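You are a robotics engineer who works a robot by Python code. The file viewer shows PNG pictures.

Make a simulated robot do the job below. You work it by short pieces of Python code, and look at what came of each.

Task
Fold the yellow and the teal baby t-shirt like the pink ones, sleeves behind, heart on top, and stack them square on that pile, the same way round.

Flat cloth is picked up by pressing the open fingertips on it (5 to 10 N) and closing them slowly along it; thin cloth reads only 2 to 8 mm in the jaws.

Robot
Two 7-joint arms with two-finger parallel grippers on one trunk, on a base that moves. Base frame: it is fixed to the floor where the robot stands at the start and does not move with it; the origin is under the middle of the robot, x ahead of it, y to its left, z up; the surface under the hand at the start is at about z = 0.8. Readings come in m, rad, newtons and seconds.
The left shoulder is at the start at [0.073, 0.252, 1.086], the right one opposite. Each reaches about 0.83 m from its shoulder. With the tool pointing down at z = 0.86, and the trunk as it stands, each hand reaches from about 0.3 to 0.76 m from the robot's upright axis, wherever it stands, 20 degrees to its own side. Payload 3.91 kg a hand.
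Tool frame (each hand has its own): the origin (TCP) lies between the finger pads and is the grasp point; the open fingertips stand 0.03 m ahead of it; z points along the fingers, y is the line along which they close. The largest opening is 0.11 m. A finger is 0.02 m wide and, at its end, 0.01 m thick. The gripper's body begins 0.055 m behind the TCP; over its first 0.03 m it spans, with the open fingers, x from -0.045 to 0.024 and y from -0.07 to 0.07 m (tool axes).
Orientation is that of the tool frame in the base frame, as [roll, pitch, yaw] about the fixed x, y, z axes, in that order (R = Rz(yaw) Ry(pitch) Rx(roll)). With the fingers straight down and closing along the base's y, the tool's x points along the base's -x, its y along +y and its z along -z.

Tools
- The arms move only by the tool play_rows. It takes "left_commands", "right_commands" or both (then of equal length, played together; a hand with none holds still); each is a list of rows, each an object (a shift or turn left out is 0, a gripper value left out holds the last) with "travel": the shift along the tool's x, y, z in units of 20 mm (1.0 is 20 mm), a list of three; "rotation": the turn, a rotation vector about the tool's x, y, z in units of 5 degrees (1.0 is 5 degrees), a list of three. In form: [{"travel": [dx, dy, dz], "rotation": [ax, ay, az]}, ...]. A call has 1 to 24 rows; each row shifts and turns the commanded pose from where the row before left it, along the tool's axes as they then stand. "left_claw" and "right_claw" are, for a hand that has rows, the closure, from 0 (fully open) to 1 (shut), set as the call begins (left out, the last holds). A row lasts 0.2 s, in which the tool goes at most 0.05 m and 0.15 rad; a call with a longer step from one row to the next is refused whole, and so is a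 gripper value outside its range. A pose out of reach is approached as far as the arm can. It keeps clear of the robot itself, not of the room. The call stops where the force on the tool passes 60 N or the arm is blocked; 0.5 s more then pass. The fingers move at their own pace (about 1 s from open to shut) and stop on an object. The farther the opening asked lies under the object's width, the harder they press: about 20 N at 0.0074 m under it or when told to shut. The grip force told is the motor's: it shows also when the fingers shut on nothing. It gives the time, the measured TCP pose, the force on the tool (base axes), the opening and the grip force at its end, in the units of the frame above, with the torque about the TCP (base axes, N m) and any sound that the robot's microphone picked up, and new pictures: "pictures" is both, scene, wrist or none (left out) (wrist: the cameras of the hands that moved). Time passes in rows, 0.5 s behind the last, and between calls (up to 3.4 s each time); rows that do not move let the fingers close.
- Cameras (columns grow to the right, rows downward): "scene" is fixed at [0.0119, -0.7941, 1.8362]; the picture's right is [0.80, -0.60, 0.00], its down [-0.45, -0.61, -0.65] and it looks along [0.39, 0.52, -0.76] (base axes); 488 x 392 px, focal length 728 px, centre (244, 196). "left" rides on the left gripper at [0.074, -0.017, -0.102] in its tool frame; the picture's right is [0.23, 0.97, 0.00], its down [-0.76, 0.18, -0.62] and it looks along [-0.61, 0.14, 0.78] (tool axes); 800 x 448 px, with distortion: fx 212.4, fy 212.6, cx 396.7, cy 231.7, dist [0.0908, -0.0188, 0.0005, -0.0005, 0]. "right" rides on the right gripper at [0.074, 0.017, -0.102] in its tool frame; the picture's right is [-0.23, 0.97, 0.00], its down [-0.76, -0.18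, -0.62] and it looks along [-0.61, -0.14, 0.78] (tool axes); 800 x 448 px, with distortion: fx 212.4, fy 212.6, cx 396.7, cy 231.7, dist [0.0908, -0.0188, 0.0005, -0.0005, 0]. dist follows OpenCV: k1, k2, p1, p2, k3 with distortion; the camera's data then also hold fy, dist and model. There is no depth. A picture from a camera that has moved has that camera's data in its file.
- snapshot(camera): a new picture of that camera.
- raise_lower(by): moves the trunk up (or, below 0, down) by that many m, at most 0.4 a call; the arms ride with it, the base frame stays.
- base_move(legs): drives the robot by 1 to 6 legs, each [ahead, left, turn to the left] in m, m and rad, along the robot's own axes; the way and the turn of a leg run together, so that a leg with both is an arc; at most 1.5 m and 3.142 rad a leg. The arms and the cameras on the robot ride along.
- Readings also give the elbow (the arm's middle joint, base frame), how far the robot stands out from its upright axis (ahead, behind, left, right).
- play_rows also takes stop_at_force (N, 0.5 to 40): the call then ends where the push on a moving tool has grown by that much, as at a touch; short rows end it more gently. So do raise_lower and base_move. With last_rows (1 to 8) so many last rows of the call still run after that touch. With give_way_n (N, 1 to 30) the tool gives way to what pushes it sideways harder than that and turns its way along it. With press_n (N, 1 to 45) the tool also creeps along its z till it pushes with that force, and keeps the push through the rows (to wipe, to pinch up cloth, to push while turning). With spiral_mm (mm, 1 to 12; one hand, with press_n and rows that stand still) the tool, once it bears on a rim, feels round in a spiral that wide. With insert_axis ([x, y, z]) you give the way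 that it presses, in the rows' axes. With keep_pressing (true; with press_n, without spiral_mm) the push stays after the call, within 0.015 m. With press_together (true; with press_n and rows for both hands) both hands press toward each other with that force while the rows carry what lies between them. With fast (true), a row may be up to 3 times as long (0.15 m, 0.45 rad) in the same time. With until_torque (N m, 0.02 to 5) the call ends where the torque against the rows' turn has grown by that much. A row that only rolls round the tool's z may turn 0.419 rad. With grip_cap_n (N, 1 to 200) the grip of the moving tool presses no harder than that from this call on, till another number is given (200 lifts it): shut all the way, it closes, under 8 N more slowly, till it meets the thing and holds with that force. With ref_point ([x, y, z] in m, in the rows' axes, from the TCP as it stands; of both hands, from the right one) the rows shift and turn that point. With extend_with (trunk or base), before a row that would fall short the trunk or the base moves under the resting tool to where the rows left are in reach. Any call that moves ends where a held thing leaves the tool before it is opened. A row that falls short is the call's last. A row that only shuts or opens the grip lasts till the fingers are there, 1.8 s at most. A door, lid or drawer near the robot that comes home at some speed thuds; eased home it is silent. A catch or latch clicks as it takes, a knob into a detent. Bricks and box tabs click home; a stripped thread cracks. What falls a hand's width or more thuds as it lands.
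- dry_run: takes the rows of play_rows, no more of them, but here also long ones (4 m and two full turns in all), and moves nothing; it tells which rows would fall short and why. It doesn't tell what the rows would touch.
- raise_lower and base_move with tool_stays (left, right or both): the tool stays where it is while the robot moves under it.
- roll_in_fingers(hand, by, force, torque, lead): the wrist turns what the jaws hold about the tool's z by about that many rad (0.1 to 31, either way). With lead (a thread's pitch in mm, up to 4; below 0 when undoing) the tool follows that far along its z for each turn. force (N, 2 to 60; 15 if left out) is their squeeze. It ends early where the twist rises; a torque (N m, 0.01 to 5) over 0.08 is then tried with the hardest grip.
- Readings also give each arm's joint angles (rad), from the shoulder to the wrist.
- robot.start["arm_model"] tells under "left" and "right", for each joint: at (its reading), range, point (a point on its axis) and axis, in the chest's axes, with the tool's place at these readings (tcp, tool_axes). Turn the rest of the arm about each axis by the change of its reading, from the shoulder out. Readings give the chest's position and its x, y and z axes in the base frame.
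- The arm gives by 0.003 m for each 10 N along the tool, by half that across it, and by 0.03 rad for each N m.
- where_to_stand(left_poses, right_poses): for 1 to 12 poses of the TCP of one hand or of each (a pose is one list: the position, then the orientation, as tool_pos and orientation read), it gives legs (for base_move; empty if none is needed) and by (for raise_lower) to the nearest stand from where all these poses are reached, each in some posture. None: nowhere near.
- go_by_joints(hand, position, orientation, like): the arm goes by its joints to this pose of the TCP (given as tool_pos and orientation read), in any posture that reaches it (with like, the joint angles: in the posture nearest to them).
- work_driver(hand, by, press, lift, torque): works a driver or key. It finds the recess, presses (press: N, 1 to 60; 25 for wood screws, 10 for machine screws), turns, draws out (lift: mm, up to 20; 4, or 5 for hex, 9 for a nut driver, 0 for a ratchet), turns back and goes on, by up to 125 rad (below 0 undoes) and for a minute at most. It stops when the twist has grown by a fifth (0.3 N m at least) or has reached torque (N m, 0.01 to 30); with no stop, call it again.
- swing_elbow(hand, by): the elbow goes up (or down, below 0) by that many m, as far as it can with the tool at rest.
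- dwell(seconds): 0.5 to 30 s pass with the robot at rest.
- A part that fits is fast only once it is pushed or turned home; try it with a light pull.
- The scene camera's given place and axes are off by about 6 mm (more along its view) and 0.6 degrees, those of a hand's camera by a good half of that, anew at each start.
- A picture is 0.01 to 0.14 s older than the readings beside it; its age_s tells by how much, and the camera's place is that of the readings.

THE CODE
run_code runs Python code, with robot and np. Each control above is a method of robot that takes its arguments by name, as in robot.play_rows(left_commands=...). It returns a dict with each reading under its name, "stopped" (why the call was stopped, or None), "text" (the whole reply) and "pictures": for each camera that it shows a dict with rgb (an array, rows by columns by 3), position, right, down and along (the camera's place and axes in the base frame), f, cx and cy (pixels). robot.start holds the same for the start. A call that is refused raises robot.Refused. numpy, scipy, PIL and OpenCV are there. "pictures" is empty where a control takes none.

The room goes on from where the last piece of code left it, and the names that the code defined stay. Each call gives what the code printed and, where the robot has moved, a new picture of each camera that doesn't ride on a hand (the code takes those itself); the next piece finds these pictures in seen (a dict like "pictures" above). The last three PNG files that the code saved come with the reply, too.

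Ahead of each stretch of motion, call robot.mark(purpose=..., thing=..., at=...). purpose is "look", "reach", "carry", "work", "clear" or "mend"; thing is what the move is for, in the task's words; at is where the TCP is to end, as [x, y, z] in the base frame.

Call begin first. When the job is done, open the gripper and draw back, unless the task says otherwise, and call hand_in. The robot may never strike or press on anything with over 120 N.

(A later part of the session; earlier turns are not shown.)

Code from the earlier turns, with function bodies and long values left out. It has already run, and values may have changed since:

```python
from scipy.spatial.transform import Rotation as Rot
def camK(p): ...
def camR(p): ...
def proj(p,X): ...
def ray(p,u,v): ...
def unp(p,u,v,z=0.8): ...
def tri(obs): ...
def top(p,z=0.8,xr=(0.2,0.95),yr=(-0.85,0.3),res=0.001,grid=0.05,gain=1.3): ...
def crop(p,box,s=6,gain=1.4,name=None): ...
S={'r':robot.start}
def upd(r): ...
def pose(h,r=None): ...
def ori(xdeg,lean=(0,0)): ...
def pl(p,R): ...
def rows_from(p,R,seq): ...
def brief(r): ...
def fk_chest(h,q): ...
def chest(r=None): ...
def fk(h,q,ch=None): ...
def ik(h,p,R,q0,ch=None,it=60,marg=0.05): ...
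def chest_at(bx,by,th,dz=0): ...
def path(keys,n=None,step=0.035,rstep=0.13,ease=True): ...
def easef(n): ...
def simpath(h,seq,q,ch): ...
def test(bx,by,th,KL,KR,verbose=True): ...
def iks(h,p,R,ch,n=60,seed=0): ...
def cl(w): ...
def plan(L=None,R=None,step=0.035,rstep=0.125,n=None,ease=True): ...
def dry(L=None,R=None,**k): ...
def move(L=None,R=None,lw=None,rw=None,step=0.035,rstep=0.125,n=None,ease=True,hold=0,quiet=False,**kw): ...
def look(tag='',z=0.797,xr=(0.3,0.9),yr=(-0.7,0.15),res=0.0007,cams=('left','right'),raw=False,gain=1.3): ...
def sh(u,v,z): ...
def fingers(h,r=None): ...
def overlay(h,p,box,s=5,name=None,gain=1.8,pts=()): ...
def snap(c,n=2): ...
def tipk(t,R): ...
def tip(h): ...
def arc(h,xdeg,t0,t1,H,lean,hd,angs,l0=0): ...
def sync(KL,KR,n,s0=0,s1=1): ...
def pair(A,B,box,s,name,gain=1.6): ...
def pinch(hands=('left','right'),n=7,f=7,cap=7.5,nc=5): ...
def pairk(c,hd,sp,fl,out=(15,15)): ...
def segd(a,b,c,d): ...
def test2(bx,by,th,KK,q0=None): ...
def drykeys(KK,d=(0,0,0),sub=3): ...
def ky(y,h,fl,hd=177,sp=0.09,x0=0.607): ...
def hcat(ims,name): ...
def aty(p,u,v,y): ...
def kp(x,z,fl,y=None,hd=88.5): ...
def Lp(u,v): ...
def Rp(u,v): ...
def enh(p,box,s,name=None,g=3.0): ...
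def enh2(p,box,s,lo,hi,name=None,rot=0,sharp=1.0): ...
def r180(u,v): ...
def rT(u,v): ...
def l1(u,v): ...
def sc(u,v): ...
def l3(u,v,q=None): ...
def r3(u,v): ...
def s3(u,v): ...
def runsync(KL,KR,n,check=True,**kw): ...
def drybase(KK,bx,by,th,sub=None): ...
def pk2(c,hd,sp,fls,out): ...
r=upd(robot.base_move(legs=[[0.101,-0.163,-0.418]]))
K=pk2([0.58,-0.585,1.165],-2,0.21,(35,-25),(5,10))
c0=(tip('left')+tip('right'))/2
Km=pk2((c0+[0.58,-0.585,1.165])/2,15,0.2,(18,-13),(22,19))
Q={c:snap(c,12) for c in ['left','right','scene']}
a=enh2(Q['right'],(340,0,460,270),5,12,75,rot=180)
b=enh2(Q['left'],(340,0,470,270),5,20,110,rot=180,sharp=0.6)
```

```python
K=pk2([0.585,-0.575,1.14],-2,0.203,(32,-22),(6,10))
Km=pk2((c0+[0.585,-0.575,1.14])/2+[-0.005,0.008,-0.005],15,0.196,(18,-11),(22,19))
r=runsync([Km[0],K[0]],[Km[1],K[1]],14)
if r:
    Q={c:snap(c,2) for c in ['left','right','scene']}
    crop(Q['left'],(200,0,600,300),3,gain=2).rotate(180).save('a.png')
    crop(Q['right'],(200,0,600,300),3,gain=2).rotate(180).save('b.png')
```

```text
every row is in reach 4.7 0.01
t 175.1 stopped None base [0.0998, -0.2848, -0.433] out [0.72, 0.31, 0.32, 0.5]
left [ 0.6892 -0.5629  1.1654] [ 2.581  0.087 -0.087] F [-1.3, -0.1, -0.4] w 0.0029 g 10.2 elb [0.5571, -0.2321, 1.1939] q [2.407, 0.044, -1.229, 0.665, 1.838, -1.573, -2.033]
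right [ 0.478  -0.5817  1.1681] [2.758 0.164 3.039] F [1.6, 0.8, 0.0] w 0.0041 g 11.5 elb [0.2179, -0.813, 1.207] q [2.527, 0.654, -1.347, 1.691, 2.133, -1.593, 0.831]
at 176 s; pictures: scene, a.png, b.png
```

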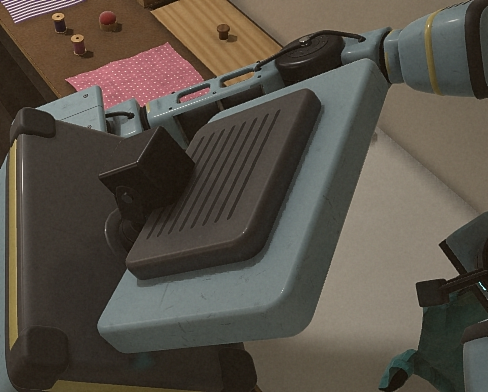

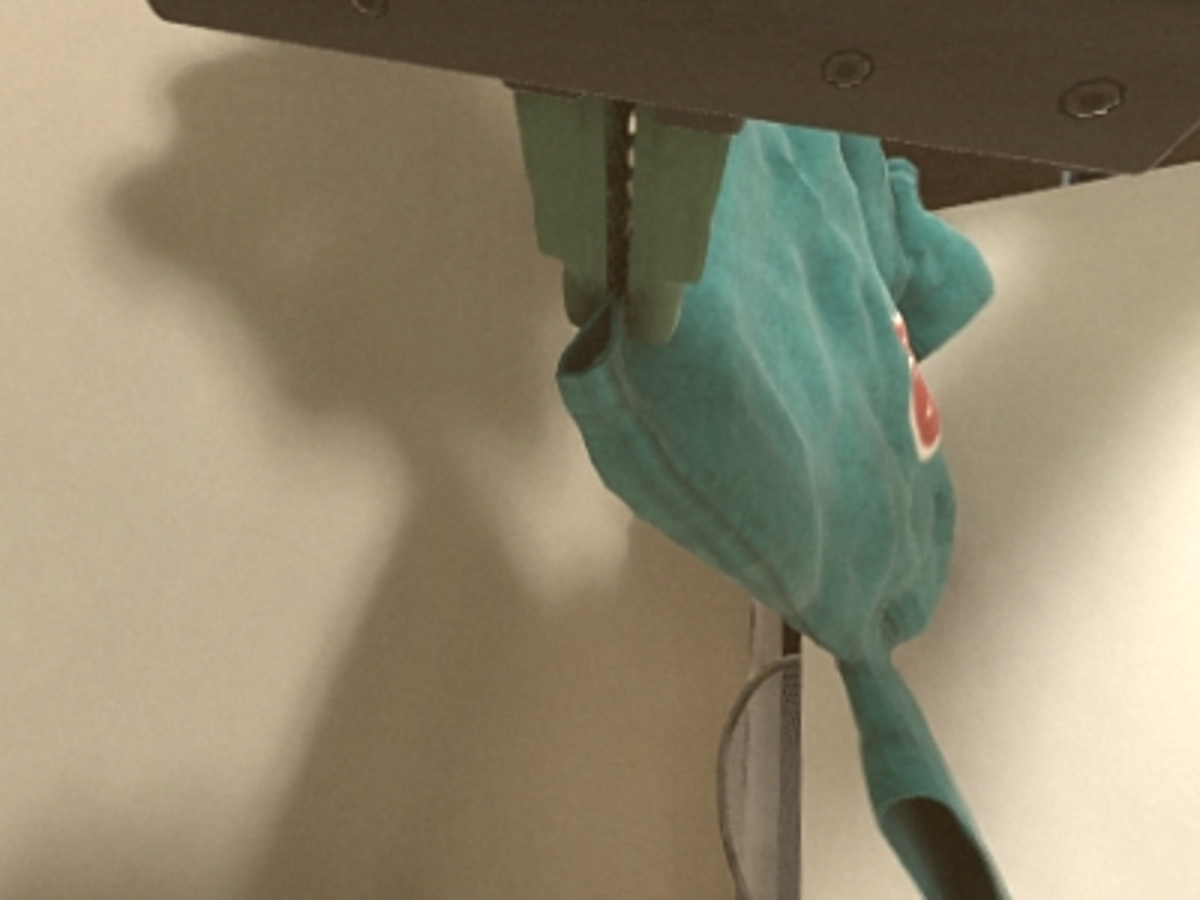

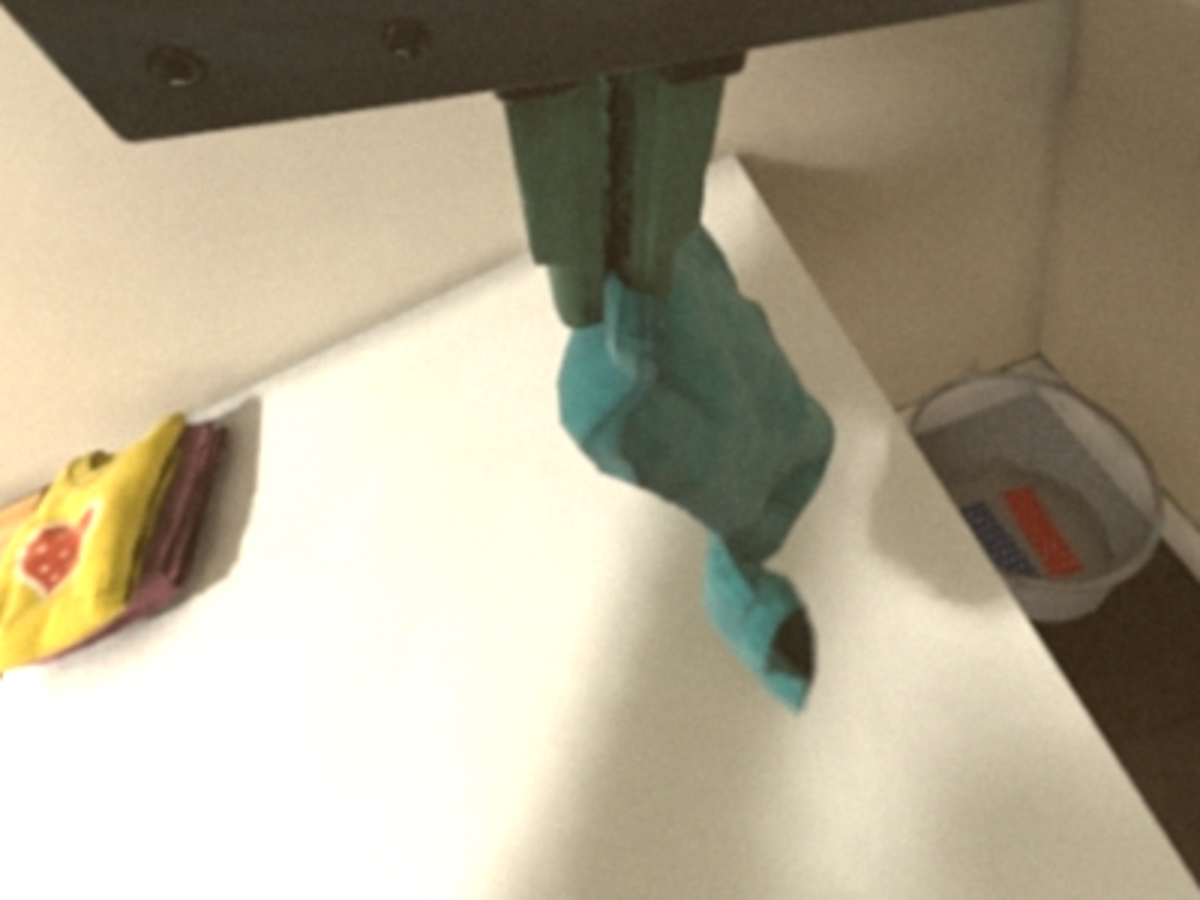

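```python
robot.mark(purpose='work',thing='lay the teal baby t-shirt flat',at=[0.485,-0.20,0.85])
def kl(y,z,fls,sp=0.203,out=(5,9)): return pk2([0.585+0.035*(y+0.575),y,z],-2,sp,fls,out)
KK=[kl(-0.57,1.11,(32,-22)),kl(-0.545,1.078,(33,-22)),kl(-0.505,1.05,(33,-22)),kl(-0.46,1.025,(34,-22)),kl(-0.415,1.0,(35,-22))]
r=runsync([k[0] for k in KK],[k[1] for k in KK],14)
if r:
    Q={c:snap(c,2) for c in ['left','right','scene']}
    crop(Q['left'],(200,0,600,300),3,gain=2).rotate(180).save('a.png')
    crop(Q['right'],(250,0,650,300),3,gain=2).rotate(180).save('b.png')
    hcat([top(Q[c],z=0.805,xr=(0.35,0.85),yr=(-0.66,-0.36),res=0.0006,gain=1.8) for c in Q],'c.png')
```

```text
every row is in reach 0.5 0.021
t 179.1 stopped None base [0.0998, -0.2848, -0.433] out [0.66, 0.31, 0.52, 0.4]
left [ 0.6955 -0.4019  1.0243] [ 2.527  0.075 -0.087] F [-1.9, -0.2, -0.6] w 0.0029 g 10.3 elb [0.6041, -0.0202, 1.092] q [2.103, 0.723, -1.281, 1.567, 1.85, -1.306, -1.922]
right [ 0.4834 -0.4216  1.0274] [2.747 0.145 3.044] F [1.8, 0.3, 0.6] w 0.0041 g 11.2 elb [0.301, -0.7599, 1.1741] q [2.386, 0.382, -1.506, 1.955, 1.866, -1.21, 1.223]
at 180 s; pictures: scene, a.png, b.png, c.png
```

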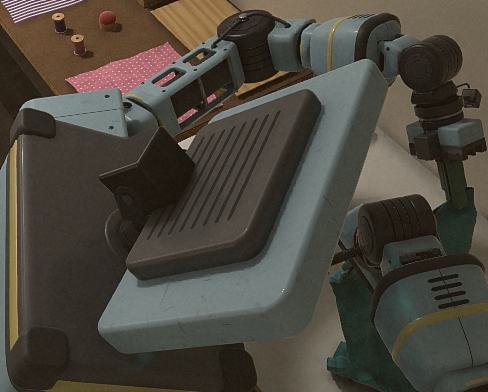

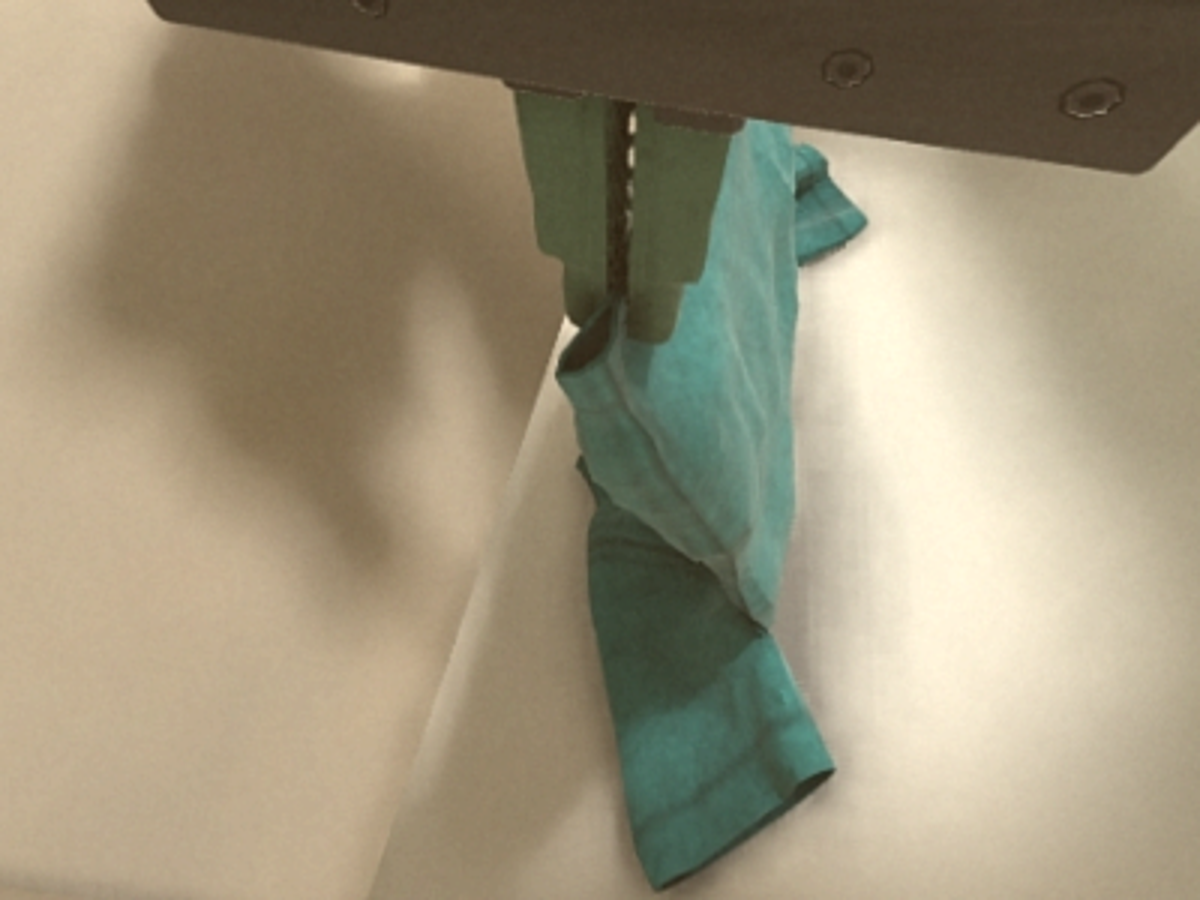

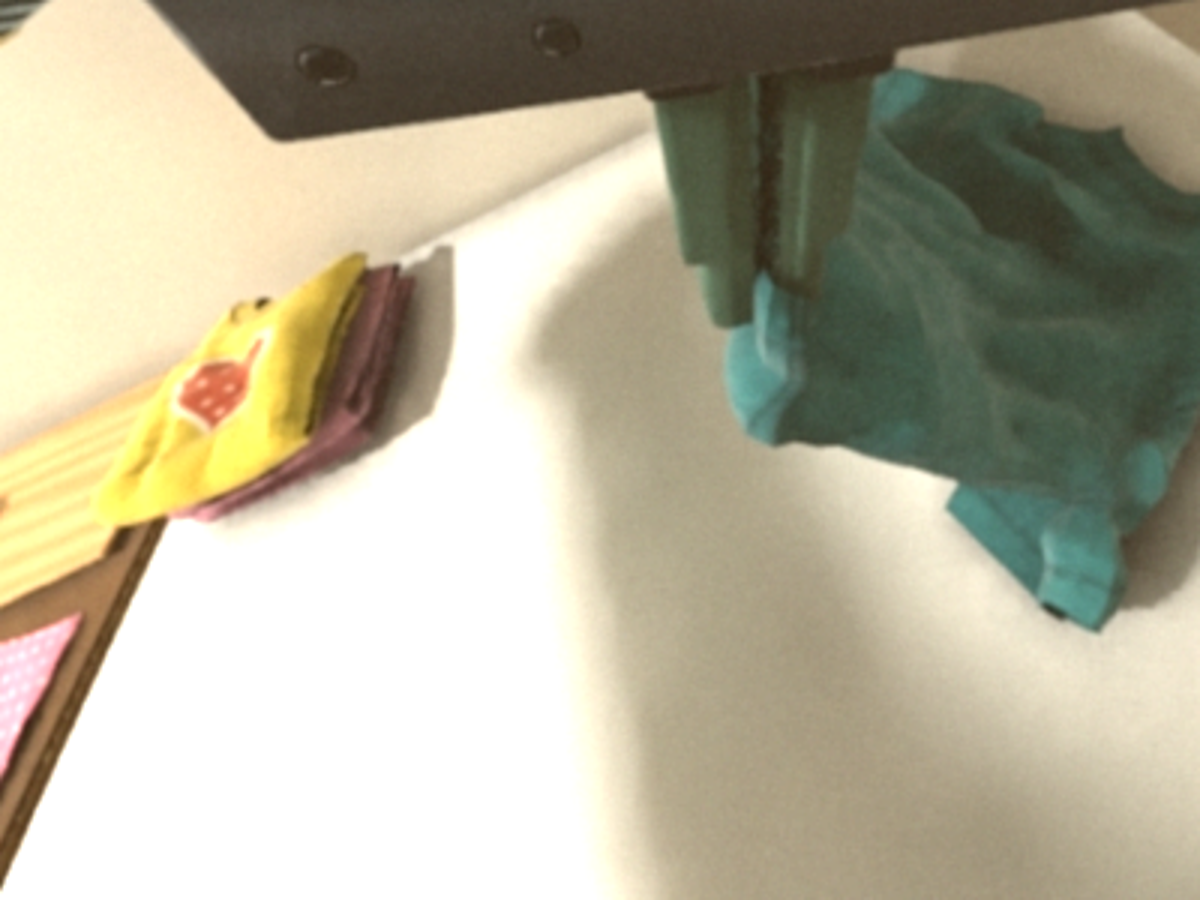

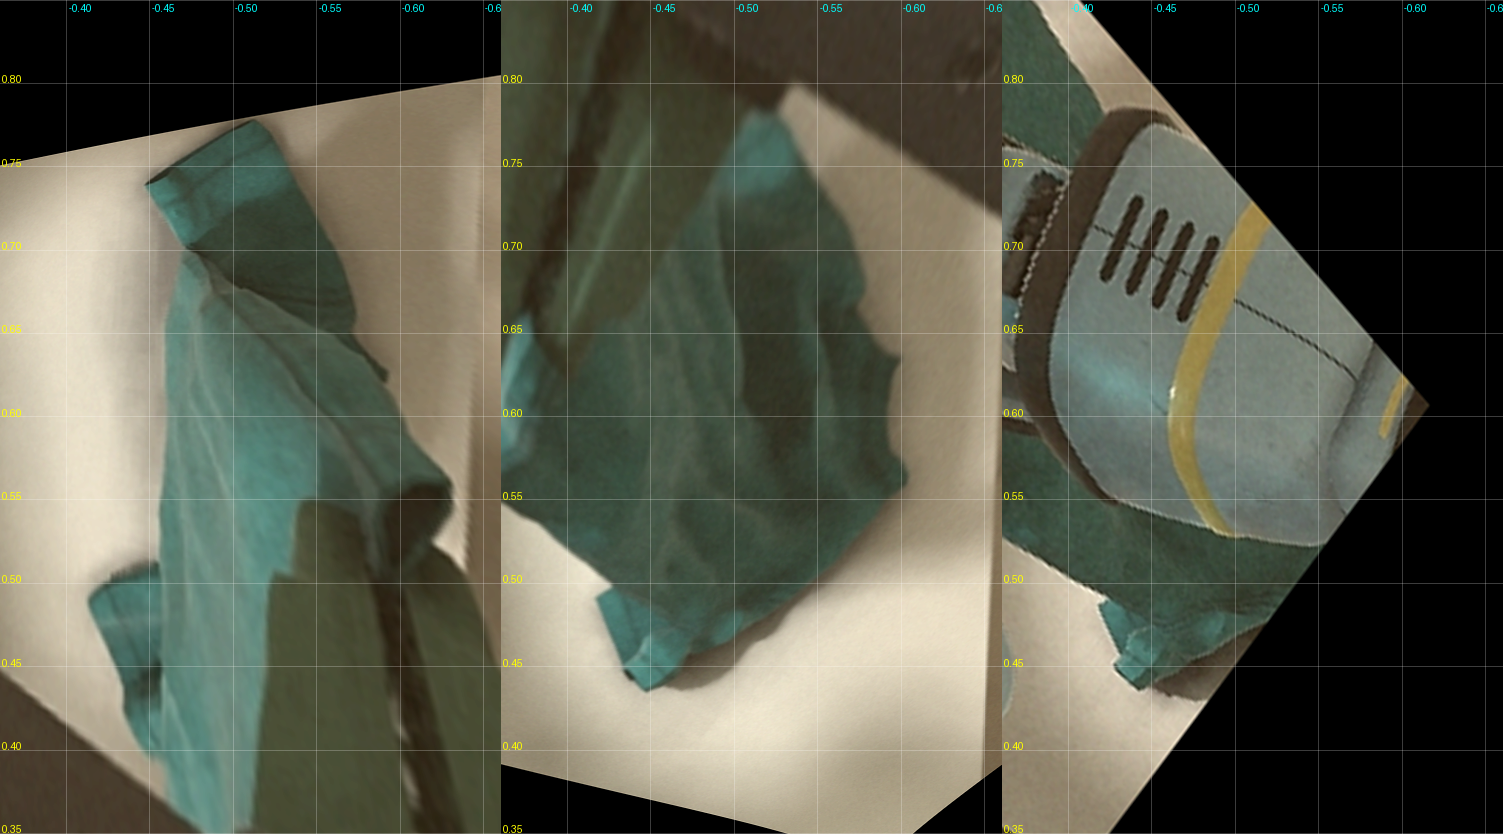

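```python
Q=look(raw=True,gain=1.8)
Qs=snap('scene',2); crop(Qs,(0,0,488,392),2,gain=1.3,name='scene.png')
brief(S['r'])
print(S['r'].keys())
```

```text
t 179.1 stopped None base [0.0998, -0.2848, -0.433] out [0.66, 0.31, 0.52, 0.4]
left [ 0.6955 -0.4019  1.0243] [ 2.527  0.075 -0.087] F [-1.9, -0.2, -0.6] w 0.0029 g 10.3 elb [0.6041, -0.0202, 1.092] q [2.103, 0.723, -1.281, 1.567, 1.85, -1.306, -1.922]
right [ 0.4834 -0.4216  1.0274] [2.747 0.145 3.044] F [1.8, 0.3, 0.6] w 0.0041 g 11.2 elb [0.301, -0.7599, 1.1741] q [2.386, 0.382, -1.506, 1.955, 1.866, -1.21, 1.223]
dict_keys(['stopped', 'text', 'time', 'left_tool_pos', 'left_orientation', 'left_contact_force', 'left_moment', 'left_width', 'left_grasp_force', 'left_joint angles', 'left_elbow', 'right_tool_pos', 'right_orientation', 'right_contact_force', 'right_moment', 'right_width', 'right_grasp_force', 'right_joint angles', 'right_elbow', "left joints allow a turn about the tool's z of", "right joints allow a turn about the tool's z of", 'trunk travel left (down, up)', 'robot x, y, heading', 'stands out', 'chest position', 'chest axes', 'pictures'])
at 180 s; pictures: left.png, right.png, scene.png
```

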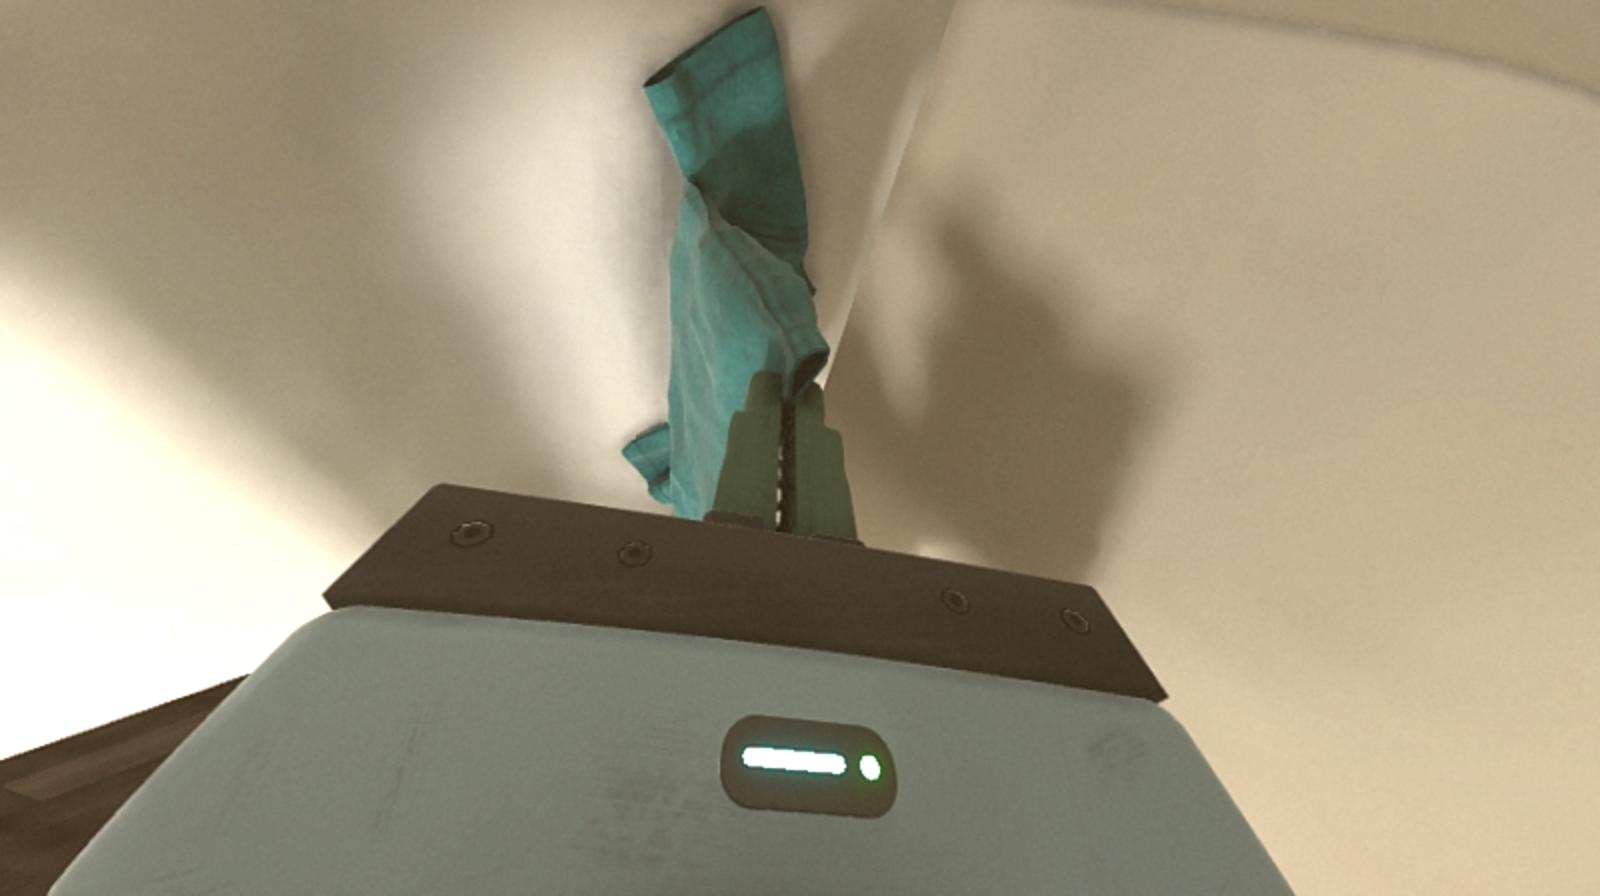

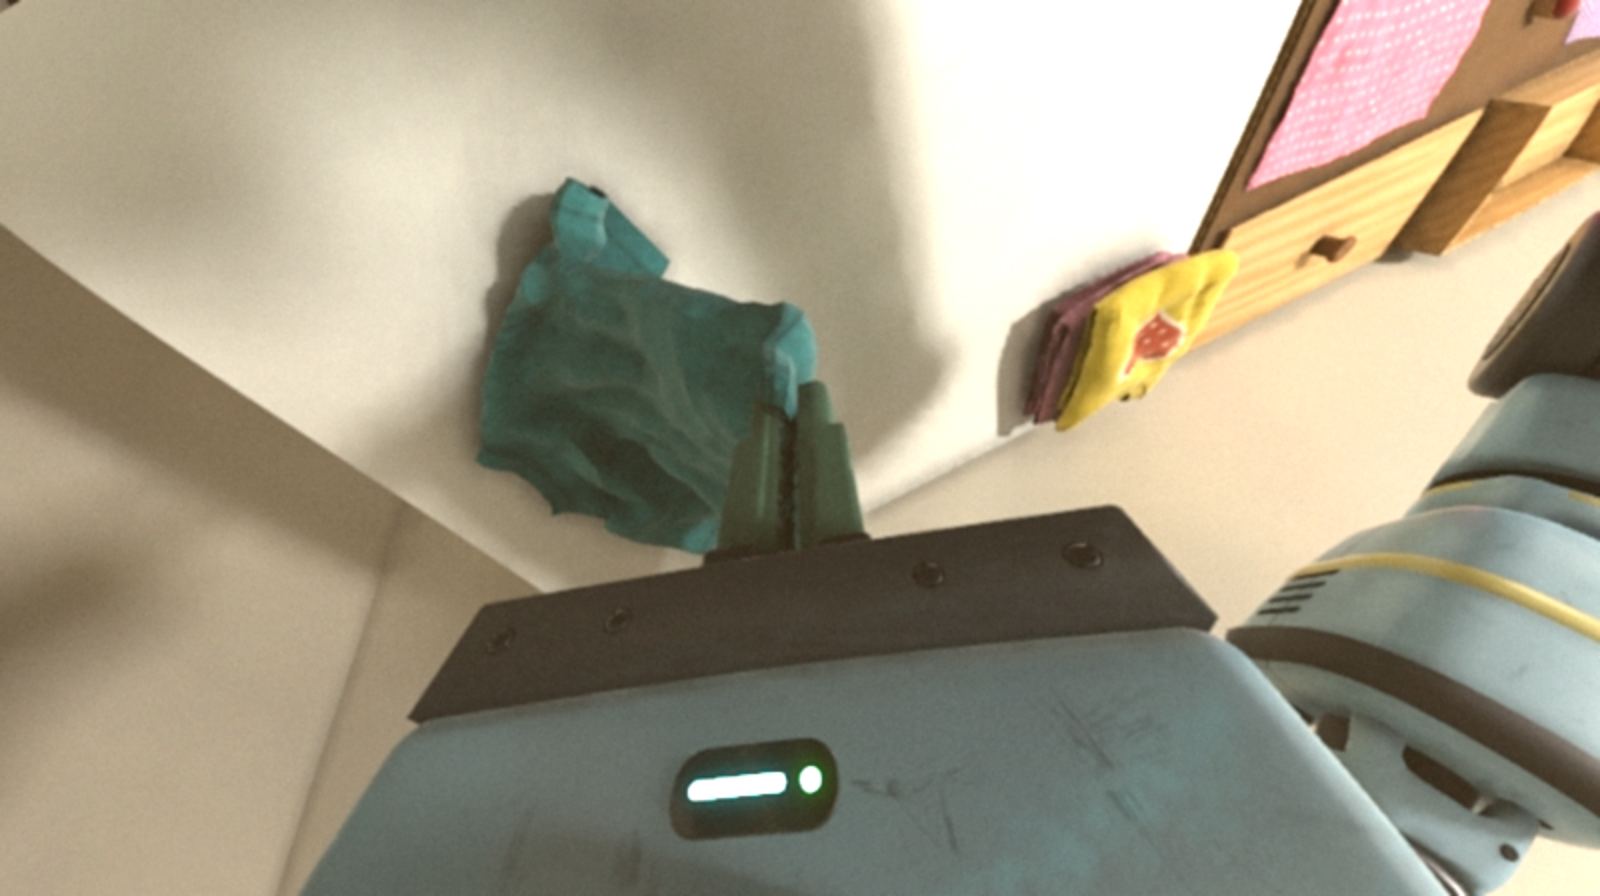

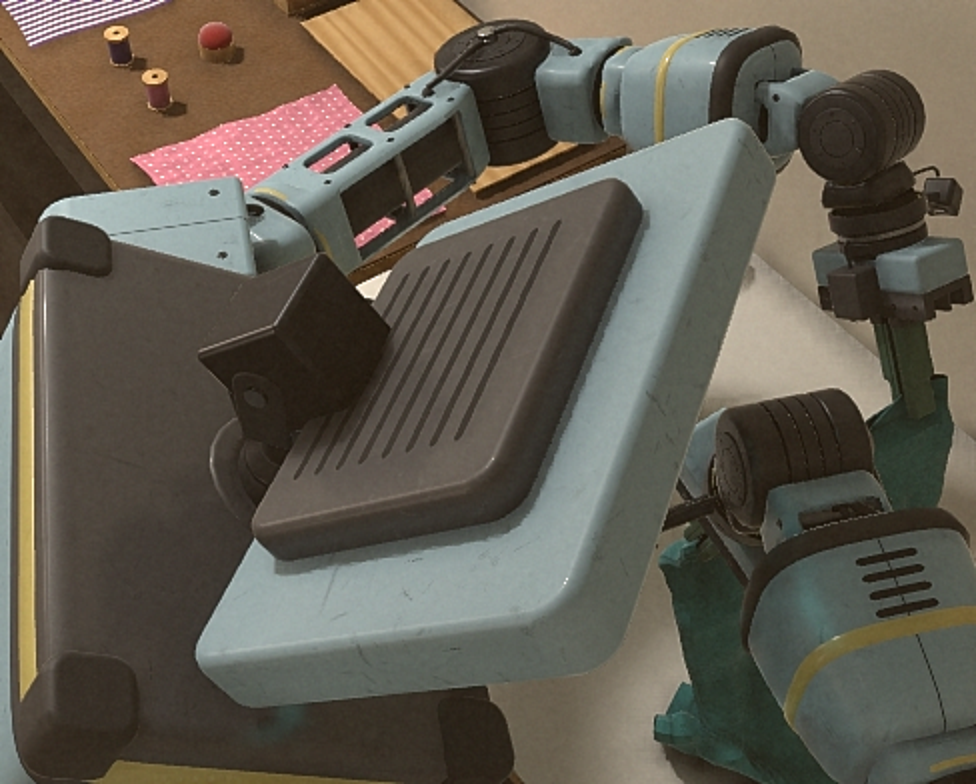

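```python
KK=[kl(-0.355,0.94,(33,-14),0.201),kl(-0.295,0.885,(32,-4),0.201),kl(-0.25,0.845,(32,6),0.201),kl(-0.215,0.823,(32,15),0.201)]
drykeys(KK)
b=S['r']['robot x, y, heading']
test2(b[0],b[1],np.degrees(b[2]),KK)
```

```text
right hand would fall short: row 8, 9, 10, 11, 12 (row 8: the arm would meet the robot's body; short by 0.011 m and 0.035 rad; no clear posture reaches the last pose from here; it does with the base 0.0 m ahead and 0.1 to the left and the trunk moved by 0.15; with extend_with the robot looks for a place from which the rows are in reach)
 l [ 0.7  -0.34  0.97] e0.000 [ 2.   0.9 -1.3  1.7  1.8 -1.3 -2. ] elb[0.59 0.03 1.07]
 r [ 0.49 -0.36  0.97] e0.000 [ 2.4  0.1 -1.6  1.9  1.7 -1.2  1.4] elb[ 0.35 -0.69  1.18]
    arm gap 0.309
 l [ 0.7  -0.28  0.91] e0.000 [ 1.9  1.  -1.3  1.8  1.8 -1.2 -2.1] elb[0.56 0.08 1.05]
 r [ 0.49 -0.29  0.91] e0.000 [ 2.4 -0.2 -1.7  1.7  1.7 -1.2  1.5] elb[ 0.38 -0.6   1.17]
    arm gap 0.287
 l [ 0.7  -0.24  0.87] e0.000 [ 1.8  1.2 -1.3  1.8  1.8 -1.1 -2.3] elb[0.54 0.11 1.04]
 r [ 0.49 -0.24  0.87] e0.015 [ 2.  -0.4 -1.6  1.5  1.3 -1.7  1.5] elb[ 0.4  -0.54  1.06]
    arm gap 0.273
 l [ 0.7  -0.2   0.85] e0.000 [ 1.7  1.2 -1.3  1.8  1.9 -1.1 -2.4] elb[0.52 0.13 1.04]
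 r [ 0.49 -0.2   0.85] e0.107 [ 1.7 -0.4 -1.5  1.5  1.1 -2.   1.5] elb[ 0.4  -0.54  1.05]
    arm gap 0.282
at 180 s; pictures: scene
```

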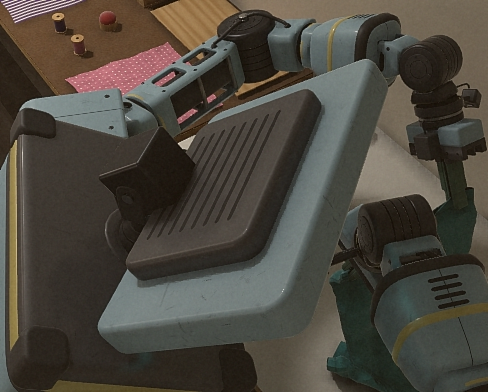

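```python
KK=[kl(-0.355,0.94,(33,-14),0.201),kl(-0.295,0.885,(32,-4),0.201),kl(-0.25,0.845,(32,6),0.201),kl(-0.215,0.823,(32,15),0.201)]
for bx,by in [(0.055,-0.22),(0.09,-0.22)]:
    print(bx,by)
    test2(bx,by,0,KK)
    drybase(KK,bx,by,0)
```

```text
0.055 -0.22
 l [ 0.7  -0.34  0.97] e0.003 [ 2.1 -0.3 -1.3  0.2  1.9 -1.5 -2.7] elb[ 0.43 -0.11  1.11]
 r [ 0.49 -0.36  0.97] e0.000 [ 2.4  0.8 -1.7  2.2  1.7 -1.3  1.4] elb[ 0.37 -0.7   1.15]
    arm gap 0.260
 l [ 0.7  -0.28  0.91] e0.000 [ 2.  -0.  -1.4  0.7  1.8 -1.4 -2.6] elb[ 0.46 -0.01  1.06]
 r [ 0.49 -0.29  0.91] e0.000 [ 2.3  0.5 -1.8  2.1  1.5 -1.3  1.6] elb[ 0.43 -0.61  1.15]
    arm gap 0.248
 l [ 0.7  -0.24  0.87] e0.000 [ 1.9  0.1 -1.4  0.8  1.8 -1.3 -2.6] elb[0.46 0.03 1.04]
 r [ 0.49 -0.24  0.87] e0.000 [ 2.3  0.2 -1.8  1.9  1.5 -1.4  1.7] elb[ 0.46 -0.52  1.14]
    arm gap 0.214
 l [ 0.7  -0.2   0.85] e0.000 [ 1.9  0.2 -1.4  0.8  1.8 -1.3 -2.6] elb[0.46 0.06 1.02]
 r [ 0.49 -0.2   0.85] e0.000 [ 2.3  0.  -1.9  1.7  1.6 -1.5  1.7] elb[ 0.46 -0.45  1.13]
    arm gap 0.178
left hand would fall short: row 4 (row 4: the arm is stretched; short by 0.01 m and 0.017 rad; another posture of the arm reaches the last pose; with extend_with the robot looks for a place from which the rows are in reach)
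0.09 -0.22
 l [ 0.7  -0.34  0.97] e0.000 [ 2.1 -0.1 -1.3  0.8  1.9 -1.4 -2.4] elb[ 0.49 -0.03  1.09]
 r [ 0.49 -0.36  0.97] e0.000 [ 2.4  0.9 -1.7  2.3  1.7 -1.3  1.5] elb[ 0.39 -0.71  1.16]
    arm gap 0.300
 l [ 0.7  -0.28  0.91] e0.000 [ 2.   0.1 -1.4  1.   1.8 -1.3 -2.4] elb[0.5  0.03 1.05]
 r [ 0.49 -0.29  0.91] e0.000 [ 2.4  0.5 -1.8  2.2  1.5 -1.3  1.8] elb[ 0.46 -0.61  1.16]
    arm gap 0.272
 l [ 0.7  -0.24  0.87] e0.000 [ 1.9  0.2 -1.4  1.1  1.8 -1.3 -2.4] elb[0.49 0.07 1.03]
 r [ 0.49 -0.24  0.87] e0.000 [ 2.3  0.2 -1.8  2.   1.5 -1.4  1.8] elb[ 0.49 -0.52  1.15]
    arm gap 0.239
 l [ 0.7  -0.2   0.85] e0.000 [ 1.9  0.3 -1.4  1.1  1.8 -1.3 -2.5] elb[0.49 0.1  1.02]
 r [ 0.49 -0.2   0.85] e0.000 [ 2.3 -0.  -1.9  1.8  1.6 -1.5  1.8] elb[ 0.5  -0.44  1.14]
    arm gap 0.206
every row is in reach
at 180 s; pictures: scene
```

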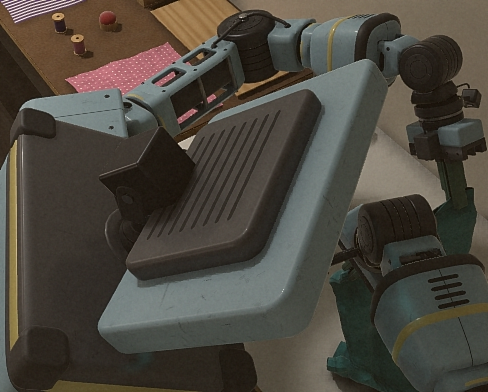

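```python
KK=[kl(-0.36,0.945,(33,-15),0.201),kl(-0.305,0.892,(32,-8),0.201)]
robot.mark(purpose='carry',thing='teal baby t-shirt',at=KK[-1][0][0].round(3).tolist())
r=runsync([k[0] for k in KK],[k[1] for k in KK],9)
Q=look(raw=True,gain=1.8)
```

```text
every row is in reach 2.0 0.021
t 181.8 stopped None base [0.0998, -0.2848, -0.433] out [0.62, 0.31, 0.59, 0.31]
left [ 0.6989 -0.2927  0.9176] [ 2.581  0.073 -0.087] F [-2.0, -0.2, -0.4] w 0.0029 g 10.4 elb [0.5669, 0.0741, 1.0511] q [1.892, 1.019, -1.309, 1.752, 1.815, -1.213, -2.103]
right [ 0.4885 -0.3065  0.9208] [3.002 0.154 3.091] F [2.1, 0.5, 0.3] w 0.0041 g 11.4 elb [0.378, -0.6241, 1.1629] q [2.356, -0.089, -1.709, 1.785, 1.641, -1.211, 1.478]
at 182 s; pictures: scene, left.png, right.png
```

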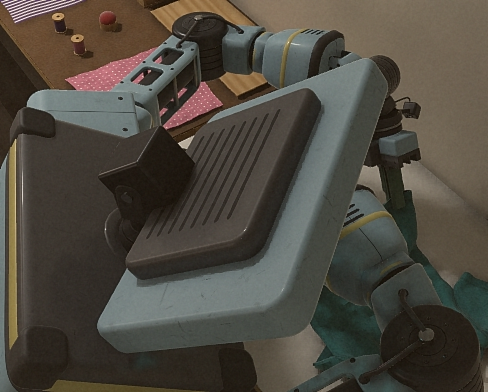

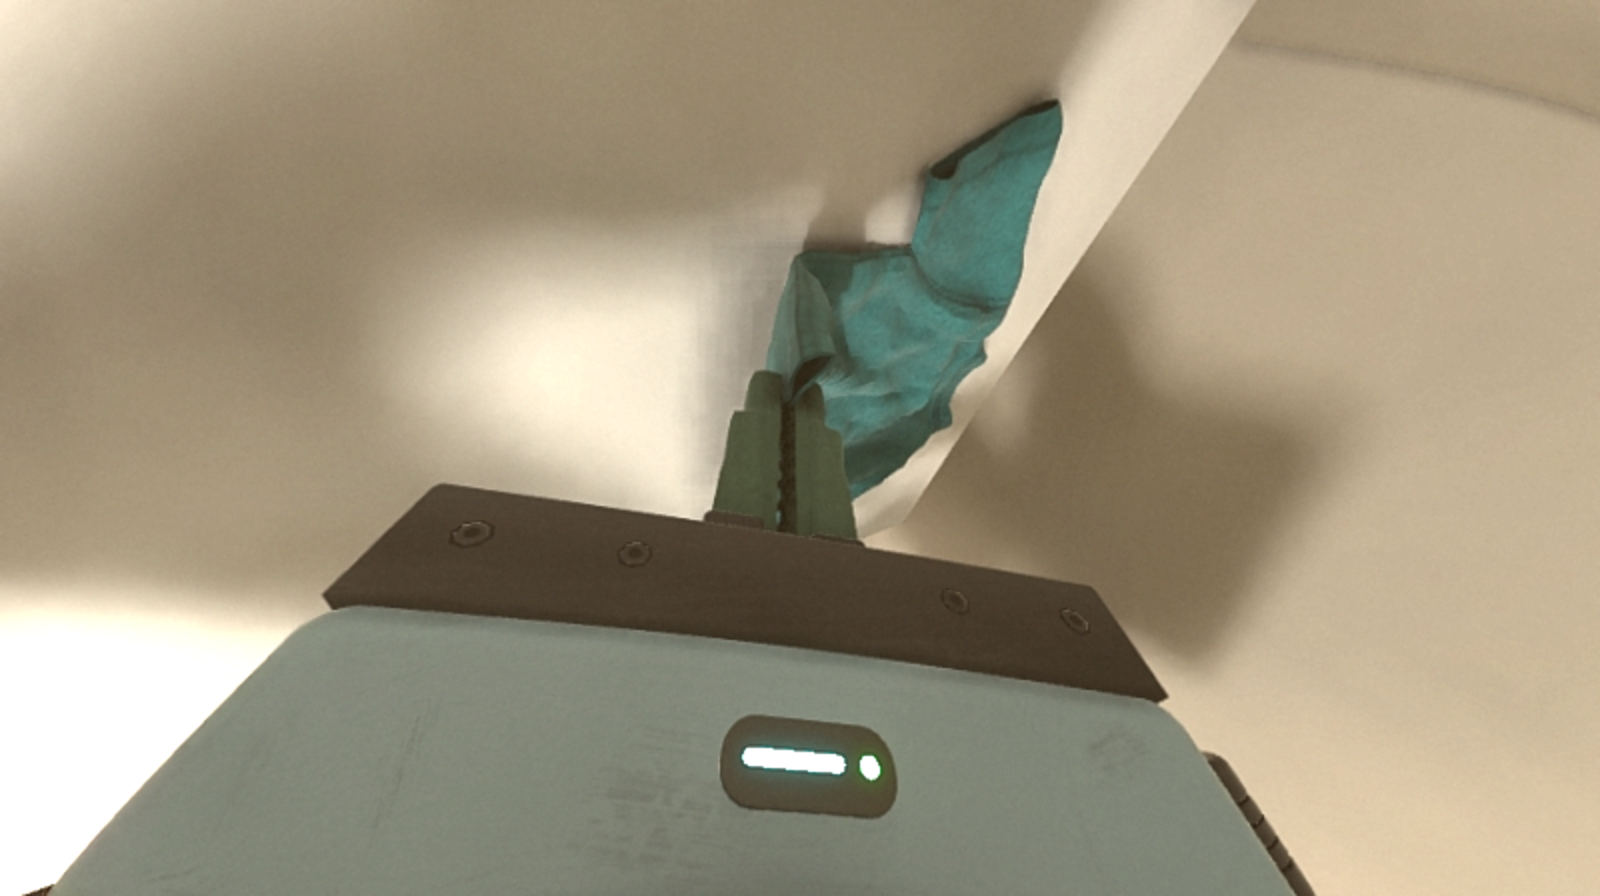

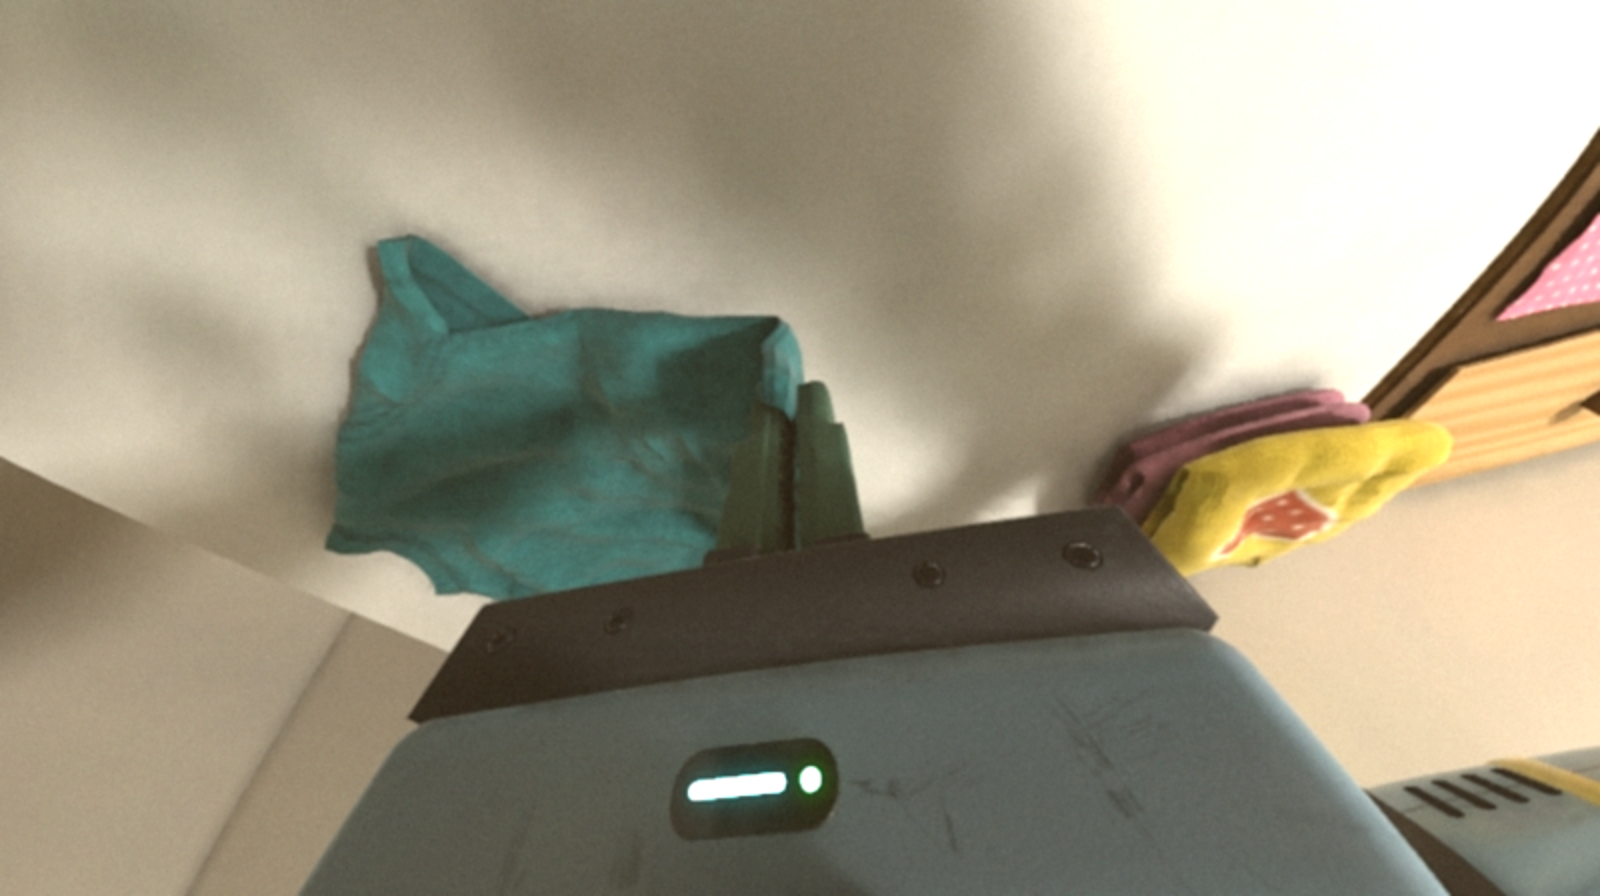

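```python
def leg_to(bx,by,th):
    b=S['r']['robot x, y, heading']; d=np.array([bx-b[0],by-b[1]]); c,s=np.cos(b[2]),np.sin(b[2]); d=np.array([[c,s],[-s,c]])@d; t=np.radians(th)-b[2]
    Vm=np.eye(2) if abs(t)<1e-4 else np.array([[np.sin(t)/t,-(1-np.cos(t))/t],[(1-np.cos(t))/t,np.sin(t)/t]])
    a=np.linalg.solve(Vm,d); return [float(a[0]),float(a[1]),float(t)]
lg=leg_to(0.08,-0.22,0); print(lg)
robot.mark(purpose='carry',thing='teal baby t-shirt',at=pose('left')[0].round(3).tolist())
r=upd(robot.base_move(legs=[lg],tool_stays='both')); brief(r); print(r['text'][:300])
KK=[kl(-0.255,0.855,(32,4),0.201),kl(-0.21,0.835,(32,14),0.201),kl(-0.19,0.823,(32,18),0.201)]
drykeys(KK)
```

```text
[-0.033518872130938286, 0.05949768151943438, 0.433]
t 185.8 stopped None base [0.0826, -0.2199, -0.006] out [0.73, 0.31, 0.31, 0.48]
left [ 0.6981 -0.2934  0.9172] [ 2.583  0.071 -0.084] F [-2.0, 0.1, -0.3] w 0.0029 g 10.9 elb [0.49, 0.012, 1.0558] q [1.997, 0.031, -1.353, 0.878, 1.806, -1.333, -2.407]
right [ 0.4876 -0.3066  0.9216] [2.998 0.153 3.089] F [1.9, 0.3, 0.3] w 0.0041 g 11.0 elb [0.4341, -0.633, 1.1751] q [2.443, 0.586, -1.85, 2.241, 1.566, -1.203, 1.684]
time: 185.8
left_tool_pos: [0.6981, -0.2934, 0.9172]
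left_orientation: [2.583, 0.071, -0.084]
left_contact_force: [-2.0, 0.1, -0.3]
left_moment: [0.01, 0.04, -0.01]
left_width: 0.0029
left_grasp_force: 10.9
left_joint angles: [1.997, 0.031, -1.353, 0.878, 1.806, -1.333, -2.407]
left_elbow: [0.49, 0.
every row is in reach
at 186 s; pictures: scene
```

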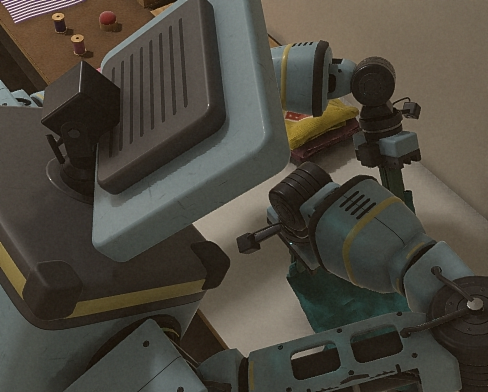

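```python
KK=[kl(-0.262,0.862,(26,3),0.201),kl(-0.232,0.838,(20,12),0.201),kl(-0.215,0.824,(16,16),0.201)]
robot.mark(purpose='carry',thing='teal baby t-shirt',at=KK[-1][0][0].round(3).tolist())
r=runsync([k[0] for k in KK],[k[1] for k in KK],10)
Q=look(raw=True,gain=1.8)
```

```text
every row is in reach 4.0 0.02
t 188.2 stopped None base [0.0827, -0.22, -0.006] out [0.73, 0.31, 0.34, 0.31]
left [ 0.7013 -0.2105  0.8522] [ 2.857  0.084 -0.059] F [-1.4, -0.1, 0.0] w 0.0029 g 10.0 elb [0.489, 0.0459, 1.042] q [1.962, 0.134, -1.464, 0.958, 1.669, -1.424, -2.389]
right [ 0.4937 -0.2042  0.8525] [-2.864  0.154 -3.136] F [1.5, 0.0, 0.0] w 0.0041 g 11.4 elb [0.481, -0.4359, 1.1538] q [2.342, -0.028, -1.951, 1.787, 1.632, -1.45, 1.773]
at 188 s; pictures: scene, left.png, right.png
```

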